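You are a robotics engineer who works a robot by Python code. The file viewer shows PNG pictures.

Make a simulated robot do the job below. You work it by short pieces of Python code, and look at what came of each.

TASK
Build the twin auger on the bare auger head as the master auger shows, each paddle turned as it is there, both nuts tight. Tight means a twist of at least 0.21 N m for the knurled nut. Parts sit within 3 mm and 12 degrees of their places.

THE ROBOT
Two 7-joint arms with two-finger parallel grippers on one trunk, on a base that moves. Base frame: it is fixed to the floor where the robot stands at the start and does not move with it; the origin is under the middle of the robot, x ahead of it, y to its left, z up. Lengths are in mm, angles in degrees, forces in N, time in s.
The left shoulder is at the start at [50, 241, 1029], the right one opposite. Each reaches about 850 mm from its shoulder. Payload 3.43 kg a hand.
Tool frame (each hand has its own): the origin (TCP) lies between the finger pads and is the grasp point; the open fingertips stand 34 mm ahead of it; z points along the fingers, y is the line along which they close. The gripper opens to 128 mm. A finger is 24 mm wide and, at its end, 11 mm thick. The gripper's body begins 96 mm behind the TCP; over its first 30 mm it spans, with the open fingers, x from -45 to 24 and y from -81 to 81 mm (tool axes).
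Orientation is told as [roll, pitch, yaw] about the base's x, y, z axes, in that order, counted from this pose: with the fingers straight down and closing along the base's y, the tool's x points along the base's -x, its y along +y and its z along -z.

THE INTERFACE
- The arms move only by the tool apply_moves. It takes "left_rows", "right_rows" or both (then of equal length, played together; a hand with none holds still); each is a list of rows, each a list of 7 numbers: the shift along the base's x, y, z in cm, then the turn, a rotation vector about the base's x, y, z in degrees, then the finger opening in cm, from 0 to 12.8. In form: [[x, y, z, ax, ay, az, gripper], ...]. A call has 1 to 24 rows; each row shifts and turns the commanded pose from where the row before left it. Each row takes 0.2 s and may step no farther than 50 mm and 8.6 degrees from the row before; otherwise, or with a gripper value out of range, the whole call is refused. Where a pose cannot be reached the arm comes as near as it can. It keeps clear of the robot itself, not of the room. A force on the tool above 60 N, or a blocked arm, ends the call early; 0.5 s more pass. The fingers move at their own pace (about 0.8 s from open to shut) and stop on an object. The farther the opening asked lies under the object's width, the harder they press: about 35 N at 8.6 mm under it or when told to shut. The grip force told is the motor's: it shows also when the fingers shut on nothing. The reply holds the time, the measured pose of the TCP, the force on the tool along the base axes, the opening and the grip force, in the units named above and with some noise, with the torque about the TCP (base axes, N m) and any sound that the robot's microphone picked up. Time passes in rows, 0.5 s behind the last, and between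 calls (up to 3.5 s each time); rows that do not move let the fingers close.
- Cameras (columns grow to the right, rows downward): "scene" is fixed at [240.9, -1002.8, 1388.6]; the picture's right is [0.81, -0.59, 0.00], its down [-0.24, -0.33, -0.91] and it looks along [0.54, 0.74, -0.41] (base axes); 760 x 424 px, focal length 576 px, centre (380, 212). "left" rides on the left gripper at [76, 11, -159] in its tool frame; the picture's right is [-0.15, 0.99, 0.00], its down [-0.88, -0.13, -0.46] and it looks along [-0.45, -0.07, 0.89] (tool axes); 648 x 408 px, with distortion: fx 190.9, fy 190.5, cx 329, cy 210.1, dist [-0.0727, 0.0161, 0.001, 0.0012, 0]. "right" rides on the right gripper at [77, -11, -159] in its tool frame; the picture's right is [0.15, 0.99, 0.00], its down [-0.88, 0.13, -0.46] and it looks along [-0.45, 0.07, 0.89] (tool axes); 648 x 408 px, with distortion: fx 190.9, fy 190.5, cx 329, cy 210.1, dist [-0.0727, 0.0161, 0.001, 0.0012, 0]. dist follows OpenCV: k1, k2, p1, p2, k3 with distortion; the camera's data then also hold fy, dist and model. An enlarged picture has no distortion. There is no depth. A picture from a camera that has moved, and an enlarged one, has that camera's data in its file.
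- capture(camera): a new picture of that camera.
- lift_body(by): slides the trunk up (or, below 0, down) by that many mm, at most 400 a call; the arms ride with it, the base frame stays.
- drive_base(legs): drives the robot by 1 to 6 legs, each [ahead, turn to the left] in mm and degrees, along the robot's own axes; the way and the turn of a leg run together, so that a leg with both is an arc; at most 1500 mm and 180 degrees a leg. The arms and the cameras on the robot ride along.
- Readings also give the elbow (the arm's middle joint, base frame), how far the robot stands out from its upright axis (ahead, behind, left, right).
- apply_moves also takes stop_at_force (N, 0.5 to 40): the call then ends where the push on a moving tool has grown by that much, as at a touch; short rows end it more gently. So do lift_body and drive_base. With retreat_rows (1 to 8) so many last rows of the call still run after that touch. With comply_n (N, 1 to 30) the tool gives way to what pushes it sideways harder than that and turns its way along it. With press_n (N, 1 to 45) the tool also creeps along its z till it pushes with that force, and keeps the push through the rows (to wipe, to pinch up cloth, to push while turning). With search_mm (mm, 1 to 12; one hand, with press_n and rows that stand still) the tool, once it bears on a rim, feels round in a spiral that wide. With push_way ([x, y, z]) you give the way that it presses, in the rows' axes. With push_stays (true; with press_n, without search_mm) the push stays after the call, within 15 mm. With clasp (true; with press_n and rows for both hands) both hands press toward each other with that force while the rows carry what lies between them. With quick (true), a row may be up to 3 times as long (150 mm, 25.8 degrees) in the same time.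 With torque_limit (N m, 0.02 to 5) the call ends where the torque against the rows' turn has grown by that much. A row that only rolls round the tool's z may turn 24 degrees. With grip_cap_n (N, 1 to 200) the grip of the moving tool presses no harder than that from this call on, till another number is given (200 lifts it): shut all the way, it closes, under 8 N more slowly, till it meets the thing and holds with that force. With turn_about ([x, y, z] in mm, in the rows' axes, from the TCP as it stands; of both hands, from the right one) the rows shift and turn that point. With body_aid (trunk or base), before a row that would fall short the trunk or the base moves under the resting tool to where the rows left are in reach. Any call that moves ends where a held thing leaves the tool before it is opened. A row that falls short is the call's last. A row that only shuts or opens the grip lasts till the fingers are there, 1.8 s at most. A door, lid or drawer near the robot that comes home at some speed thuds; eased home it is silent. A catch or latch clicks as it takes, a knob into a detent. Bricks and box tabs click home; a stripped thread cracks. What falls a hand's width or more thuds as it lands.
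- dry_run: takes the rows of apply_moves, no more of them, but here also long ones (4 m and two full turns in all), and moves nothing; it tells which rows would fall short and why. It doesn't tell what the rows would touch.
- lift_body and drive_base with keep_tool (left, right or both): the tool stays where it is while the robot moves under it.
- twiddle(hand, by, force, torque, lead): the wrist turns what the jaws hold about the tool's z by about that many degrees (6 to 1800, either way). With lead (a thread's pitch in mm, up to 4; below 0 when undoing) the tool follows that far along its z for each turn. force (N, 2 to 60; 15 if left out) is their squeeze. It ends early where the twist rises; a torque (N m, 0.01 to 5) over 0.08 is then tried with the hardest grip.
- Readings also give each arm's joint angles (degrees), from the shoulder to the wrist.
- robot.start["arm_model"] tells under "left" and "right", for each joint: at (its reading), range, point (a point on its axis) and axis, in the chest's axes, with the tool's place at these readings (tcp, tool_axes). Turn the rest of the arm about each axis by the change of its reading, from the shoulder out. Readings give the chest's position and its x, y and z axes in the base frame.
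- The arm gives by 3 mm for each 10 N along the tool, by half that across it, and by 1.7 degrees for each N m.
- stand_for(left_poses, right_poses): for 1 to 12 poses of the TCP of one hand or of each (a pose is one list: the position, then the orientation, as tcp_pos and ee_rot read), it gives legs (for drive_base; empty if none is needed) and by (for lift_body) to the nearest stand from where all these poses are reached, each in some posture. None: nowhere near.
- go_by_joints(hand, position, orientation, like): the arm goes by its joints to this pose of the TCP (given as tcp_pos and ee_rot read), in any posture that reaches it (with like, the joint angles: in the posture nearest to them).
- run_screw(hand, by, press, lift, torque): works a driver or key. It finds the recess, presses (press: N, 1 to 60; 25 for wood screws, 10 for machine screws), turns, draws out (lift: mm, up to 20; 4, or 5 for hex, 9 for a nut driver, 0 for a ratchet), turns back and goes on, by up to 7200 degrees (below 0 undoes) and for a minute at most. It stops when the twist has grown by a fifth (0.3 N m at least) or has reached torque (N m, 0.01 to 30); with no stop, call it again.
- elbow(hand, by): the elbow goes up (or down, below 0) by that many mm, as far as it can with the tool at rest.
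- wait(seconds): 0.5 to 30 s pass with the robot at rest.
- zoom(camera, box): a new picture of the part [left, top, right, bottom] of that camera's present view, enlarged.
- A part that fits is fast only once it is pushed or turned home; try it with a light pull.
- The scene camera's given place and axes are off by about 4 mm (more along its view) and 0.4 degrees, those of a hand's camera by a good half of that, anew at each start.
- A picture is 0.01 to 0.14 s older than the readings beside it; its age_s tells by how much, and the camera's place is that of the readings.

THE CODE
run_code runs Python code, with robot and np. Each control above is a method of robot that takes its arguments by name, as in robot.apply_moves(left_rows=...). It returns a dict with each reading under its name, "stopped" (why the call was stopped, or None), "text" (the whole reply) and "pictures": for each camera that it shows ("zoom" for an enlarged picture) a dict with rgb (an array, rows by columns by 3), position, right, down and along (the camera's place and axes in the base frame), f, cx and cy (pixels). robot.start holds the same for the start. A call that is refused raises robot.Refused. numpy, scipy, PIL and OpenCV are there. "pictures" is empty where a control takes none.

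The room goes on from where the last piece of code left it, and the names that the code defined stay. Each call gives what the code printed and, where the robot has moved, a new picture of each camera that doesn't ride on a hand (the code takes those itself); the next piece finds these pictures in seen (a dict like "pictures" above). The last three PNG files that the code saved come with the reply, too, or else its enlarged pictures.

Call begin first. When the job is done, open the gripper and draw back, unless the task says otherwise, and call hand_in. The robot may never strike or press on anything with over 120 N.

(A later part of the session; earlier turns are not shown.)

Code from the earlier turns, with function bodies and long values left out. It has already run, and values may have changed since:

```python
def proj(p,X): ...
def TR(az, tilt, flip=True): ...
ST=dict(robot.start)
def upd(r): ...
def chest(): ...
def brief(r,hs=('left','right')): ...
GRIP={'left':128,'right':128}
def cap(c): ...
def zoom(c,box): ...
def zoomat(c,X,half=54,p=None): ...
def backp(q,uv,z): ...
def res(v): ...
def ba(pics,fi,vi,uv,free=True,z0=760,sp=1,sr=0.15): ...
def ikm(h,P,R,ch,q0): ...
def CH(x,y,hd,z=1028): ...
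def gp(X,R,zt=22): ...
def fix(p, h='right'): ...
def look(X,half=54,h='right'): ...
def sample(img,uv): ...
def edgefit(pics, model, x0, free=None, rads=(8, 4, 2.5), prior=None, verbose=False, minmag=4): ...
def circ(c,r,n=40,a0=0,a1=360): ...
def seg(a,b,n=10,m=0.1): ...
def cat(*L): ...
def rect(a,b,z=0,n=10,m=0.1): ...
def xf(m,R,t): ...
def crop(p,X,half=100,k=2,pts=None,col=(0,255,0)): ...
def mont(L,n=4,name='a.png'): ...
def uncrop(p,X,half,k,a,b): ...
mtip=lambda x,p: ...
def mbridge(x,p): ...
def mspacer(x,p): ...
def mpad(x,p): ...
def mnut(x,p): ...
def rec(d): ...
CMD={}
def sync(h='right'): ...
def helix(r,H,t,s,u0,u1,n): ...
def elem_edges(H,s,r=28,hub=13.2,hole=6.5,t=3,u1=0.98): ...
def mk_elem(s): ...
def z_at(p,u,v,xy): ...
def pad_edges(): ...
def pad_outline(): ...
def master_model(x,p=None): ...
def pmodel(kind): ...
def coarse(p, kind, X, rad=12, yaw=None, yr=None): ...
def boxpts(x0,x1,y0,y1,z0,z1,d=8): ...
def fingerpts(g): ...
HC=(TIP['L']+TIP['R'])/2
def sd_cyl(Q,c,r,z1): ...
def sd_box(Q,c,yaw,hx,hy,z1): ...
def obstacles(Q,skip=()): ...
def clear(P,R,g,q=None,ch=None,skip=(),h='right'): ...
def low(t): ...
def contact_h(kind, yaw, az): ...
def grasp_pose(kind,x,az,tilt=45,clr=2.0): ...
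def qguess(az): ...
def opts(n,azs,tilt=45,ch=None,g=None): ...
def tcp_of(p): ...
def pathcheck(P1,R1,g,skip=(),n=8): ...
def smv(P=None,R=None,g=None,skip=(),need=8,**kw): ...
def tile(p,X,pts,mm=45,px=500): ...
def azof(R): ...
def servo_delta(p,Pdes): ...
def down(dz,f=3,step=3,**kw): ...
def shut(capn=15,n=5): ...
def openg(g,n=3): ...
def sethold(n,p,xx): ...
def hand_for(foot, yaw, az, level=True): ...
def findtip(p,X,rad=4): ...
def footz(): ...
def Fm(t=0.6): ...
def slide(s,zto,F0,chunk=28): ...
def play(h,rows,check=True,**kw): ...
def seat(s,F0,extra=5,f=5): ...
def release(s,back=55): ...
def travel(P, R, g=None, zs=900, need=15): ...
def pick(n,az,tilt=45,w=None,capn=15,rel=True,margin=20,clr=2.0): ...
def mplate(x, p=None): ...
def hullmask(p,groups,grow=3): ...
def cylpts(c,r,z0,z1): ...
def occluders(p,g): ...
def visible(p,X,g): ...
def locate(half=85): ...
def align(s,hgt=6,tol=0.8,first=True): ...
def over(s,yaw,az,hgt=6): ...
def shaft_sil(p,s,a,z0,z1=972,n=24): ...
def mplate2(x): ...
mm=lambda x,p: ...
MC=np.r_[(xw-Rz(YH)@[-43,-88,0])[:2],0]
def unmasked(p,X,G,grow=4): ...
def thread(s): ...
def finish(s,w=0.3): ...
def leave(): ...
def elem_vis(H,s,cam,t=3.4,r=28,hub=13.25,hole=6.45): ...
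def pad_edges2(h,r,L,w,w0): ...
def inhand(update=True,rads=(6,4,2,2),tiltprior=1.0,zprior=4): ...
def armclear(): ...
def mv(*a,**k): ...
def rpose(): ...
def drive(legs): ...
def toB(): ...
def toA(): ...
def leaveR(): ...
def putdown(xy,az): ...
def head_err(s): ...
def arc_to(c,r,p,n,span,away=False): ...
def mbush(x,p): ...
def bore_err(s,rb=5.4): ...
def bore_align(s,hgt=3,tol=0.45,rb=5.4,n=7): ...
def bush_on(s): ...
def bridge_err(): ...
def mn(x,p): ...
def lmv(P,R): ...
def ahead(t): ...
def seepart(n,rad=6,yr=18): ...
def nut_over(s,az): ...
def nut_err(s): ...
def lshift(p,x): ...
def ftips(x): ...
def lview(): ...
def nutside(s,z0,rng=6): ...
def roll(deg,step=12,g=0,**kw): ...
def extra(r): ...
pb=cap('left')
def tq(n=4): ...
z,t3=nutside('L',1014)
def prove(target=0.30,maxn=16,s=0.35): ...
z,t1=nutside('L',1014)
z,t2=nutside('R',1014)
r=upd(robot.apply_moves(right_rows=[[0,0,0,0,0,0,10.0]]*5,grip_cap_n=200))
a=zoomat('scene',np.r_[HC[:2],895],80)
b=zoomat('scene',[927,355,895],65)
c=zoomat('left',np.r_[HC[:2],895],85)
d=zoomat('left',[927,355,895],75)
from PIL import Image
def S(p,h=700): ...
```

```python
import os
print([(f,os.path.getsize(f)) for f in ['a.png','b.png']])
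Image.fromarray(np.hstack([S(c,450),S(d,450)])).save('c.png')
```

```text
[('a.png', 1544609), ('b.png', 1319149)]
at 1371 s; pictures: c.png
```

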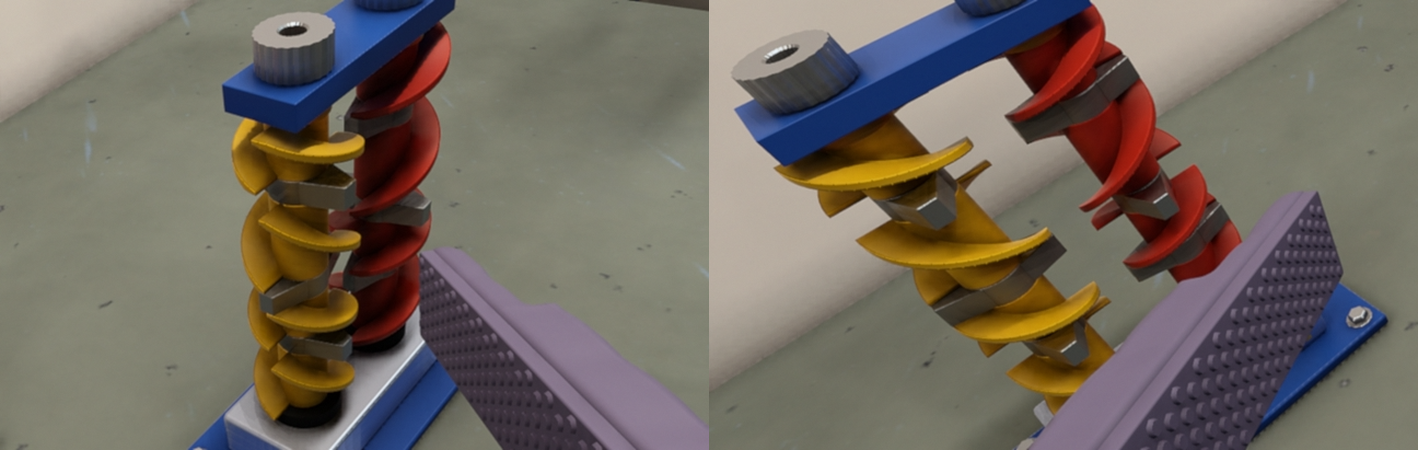

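```python
sync('left')
pn=cap('left')
A=np.hstack([pb['rgb'][90:260,300:430],pn['rgb'][90:260,300:430]])
Image.fromarray(A).resize((A.shape[1]*4,A.shape[0]*4),Image.LANCZOS).save('c.png')
print(CMD['left'][0], chest())
for P,az in [([822,544,1010],-40),([790,520,1010],-35),([770,480,1010],-25)]:
    q,m=ikm('left',np.array(P,float),TR(az,70),chest(),np.array(ST['left_joint angles'])); print(P,az,m,np.round(q),clear(np.array(P,float),TR(az,70),128,q,h='left'))
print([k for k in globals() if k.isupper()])
```

```text
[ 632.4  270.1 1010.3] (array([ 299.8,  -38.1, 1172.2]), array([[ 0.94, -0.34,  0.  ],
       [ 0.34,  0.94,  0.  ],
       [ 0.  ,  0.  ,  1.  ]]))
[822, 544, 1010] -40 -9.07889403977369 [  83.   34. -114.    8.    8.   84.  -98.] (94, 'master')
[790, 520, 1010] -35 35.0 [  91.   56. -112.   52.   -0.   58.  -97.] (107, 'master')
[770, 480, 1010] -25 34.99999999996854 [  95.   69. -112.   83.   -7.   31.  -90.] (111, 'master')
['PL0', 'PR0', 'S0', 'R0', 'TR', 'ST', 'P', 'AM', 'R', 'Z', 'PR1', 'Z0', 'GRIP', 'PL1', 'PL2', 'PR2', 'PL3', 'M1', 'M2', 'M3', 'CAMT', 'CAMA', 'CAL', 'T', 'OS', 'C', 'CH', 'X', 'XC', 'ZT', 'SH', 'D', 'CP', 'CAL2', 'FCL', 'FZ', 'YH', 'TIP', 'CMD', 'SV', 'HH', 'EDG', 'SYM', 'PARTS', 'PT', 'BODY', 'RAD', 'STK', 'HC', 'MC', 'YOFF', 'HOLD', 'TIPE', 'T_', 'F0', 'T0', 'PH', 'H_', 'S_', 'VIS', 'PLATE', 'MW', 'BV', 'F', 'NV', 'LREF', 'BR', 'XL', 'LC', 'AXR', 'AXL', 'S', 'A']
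at 1371 s; pictures: c.png
```

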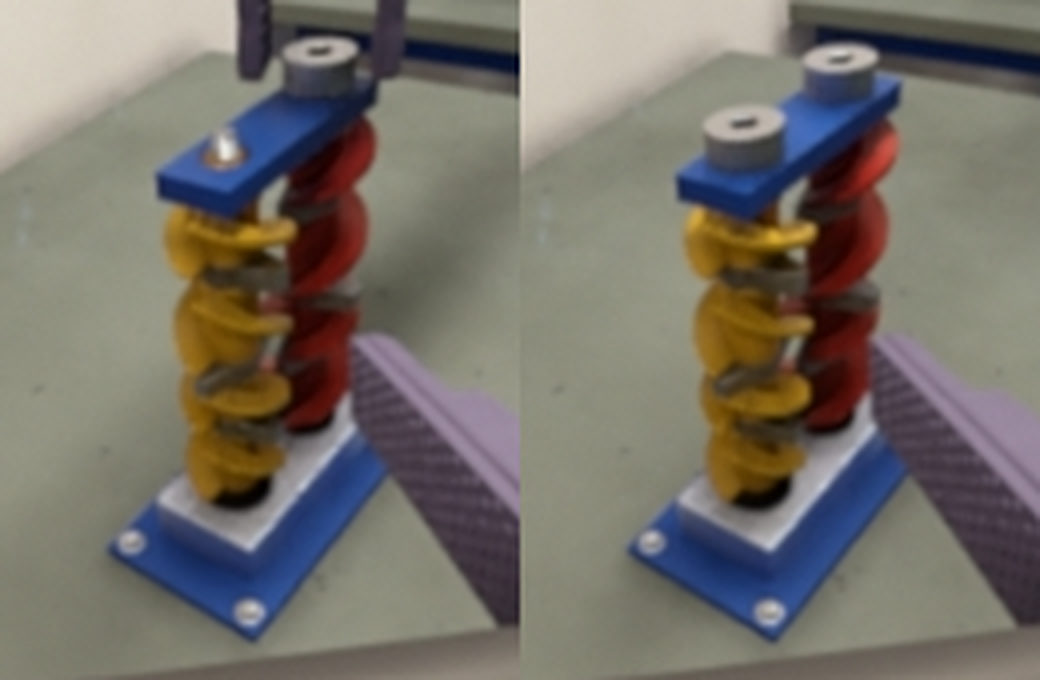

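```python
def shot(Cxy):
    p=cap('left'); u,v=proj(p,np.r_[Cxy[:2],900])[0]
    return zoom('left',[u-118,v-80,u+118,v+69])
off=np.array([-150.,160.])
lmv(np.r_[HC[:2]+off,1010],TR(-35,70)); a=shot(HC)
lmv(np.r_[640,420,1020],TR(-35,70))
lmv(np.r_[np.array(MC[:2])+off,1010],TR(-35,70)); b=shot(MC)
def crop(p): 
    im=p['rgb']; h,w=im.shape[:2]; return np.array(Image.fromarray(im[:,int(w*.25):int(w*.75)]).resize((int(w*.5*1.8),int(h*1.8)),Image.LANCZOS))
Image.fromarray(np.hstack([crop(a),crop(b)])).save('d.png'); print(MC)
```

```text
left clear (112, 'bridgeon')
t 1372.0 stop=None
 l P [586.1, 243.5, 1010.3] rot [-0.3, 69.9, 144.7] F [0.3, -0.3, 0.4] T [0.01, 0.02, 0.0] gap 127.8 gf 0.0 q [100, 98, -121, 143, -68, 12, -42]
[134.8, 486.2, 1153.1]
left clear (136, 'bridgeon')
t 1373.8 stop=None
 l P [638.5, 420.2, 1020.6] rot [-0.1, 70.1, 144.5] F [-0.4, 0.3, -0.6] T [-0.02, -0.03, 0.01] gap 127.8 gf 0.2 q [115, 92, -128, 106, -21, 40, -85]
[168.8, 503.2, 1168.7]
left clear (119, 'master')
t 1375.4 stop=None
 l P [774.9, 514.4, 1007.6] rot [0.0, 70.0, 144.5] F [0.4, 0.3, 0.4] T [0.0, 0.01, 0.02] gap 127.8 gf 0.0 q [95, 59, -118, 58, 3, 56, -99]
[342.2, 505.9, 1177.9]
[926.95 354.62   0.  ]
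at 1375 s; pictures: scene, d.png
```

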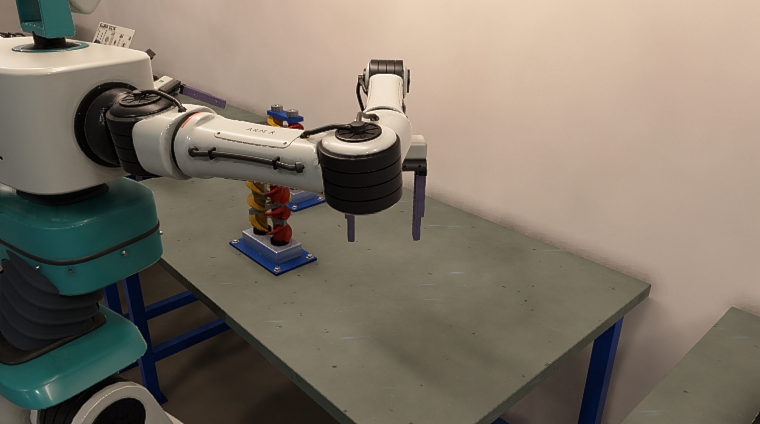

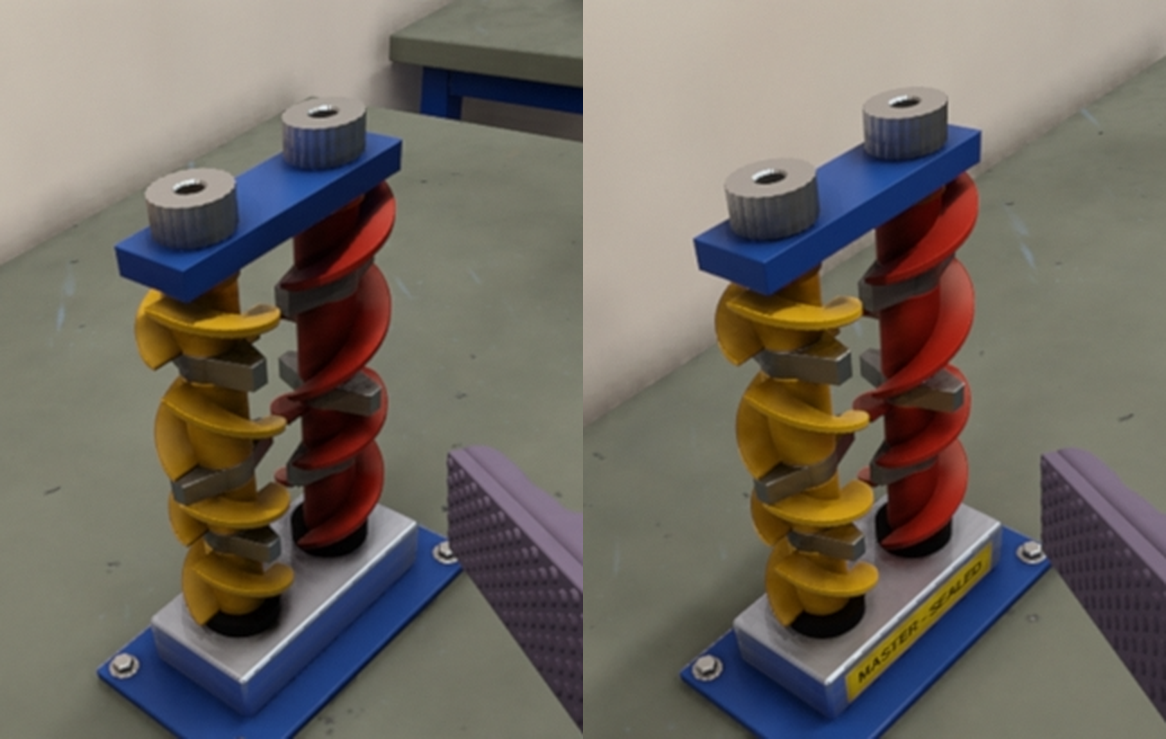

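```python
lmv(np.r_[600,430,1030],TR(-35,70))
r=smv([740,-340,960],TR(58,0),g=128); brief(r)
r=upd(robot.wait(seconds=1)); extra(r)
p=cap('left'); Image.fromarray(p['rgb']).save('e.png')
```

```text
left clear (134, 'master')
t 1377.3 stop=None
 l P [598.9, 429.7, 1029.7] rot [-0.5, 69.8, 144.6] F [-0.4, -0.3, 0.1] T [0.03, -0.01, -0.02] gap 127.8 gf 0.0 q [107, 100, -115, 109, -27, 46, -80]
[129.5, 487.6, 1151.0]
t 1378.3 stop=None
 l P [599.0, 429.9, 1029.4] rot [-0.2, 70.0, 144.6] F [0.1, 0.1, -0.3] T [0.01, 0.0, 0.01] gap 127.8 gf 0.1 q [107, 100, -116, 108, -26, 46, -81]
 r P [739.6, -340.6, 959.0] rot [-0.2, -0.3, -121.9] F [-0.1, -0.8, -0.1] T [-0.02, -0.01, 0.01] gap 127.8 gf 0.0 q [96, 96, -90, 123, -87, 95, -12]
at 1379 s; pictures: scene, e.png
```

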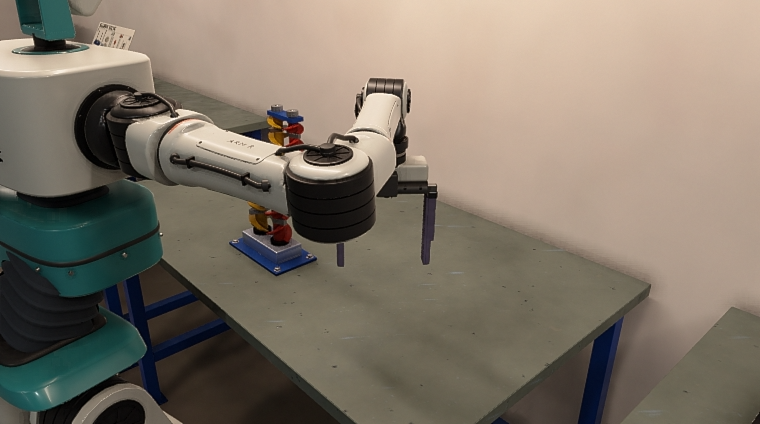

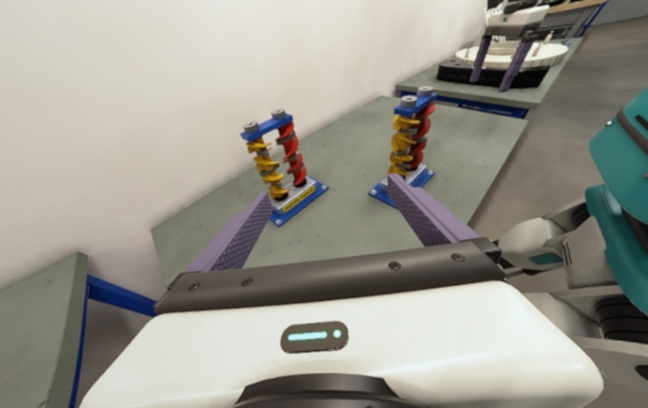

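Request:
hand_in()

```text
Handed in.
```

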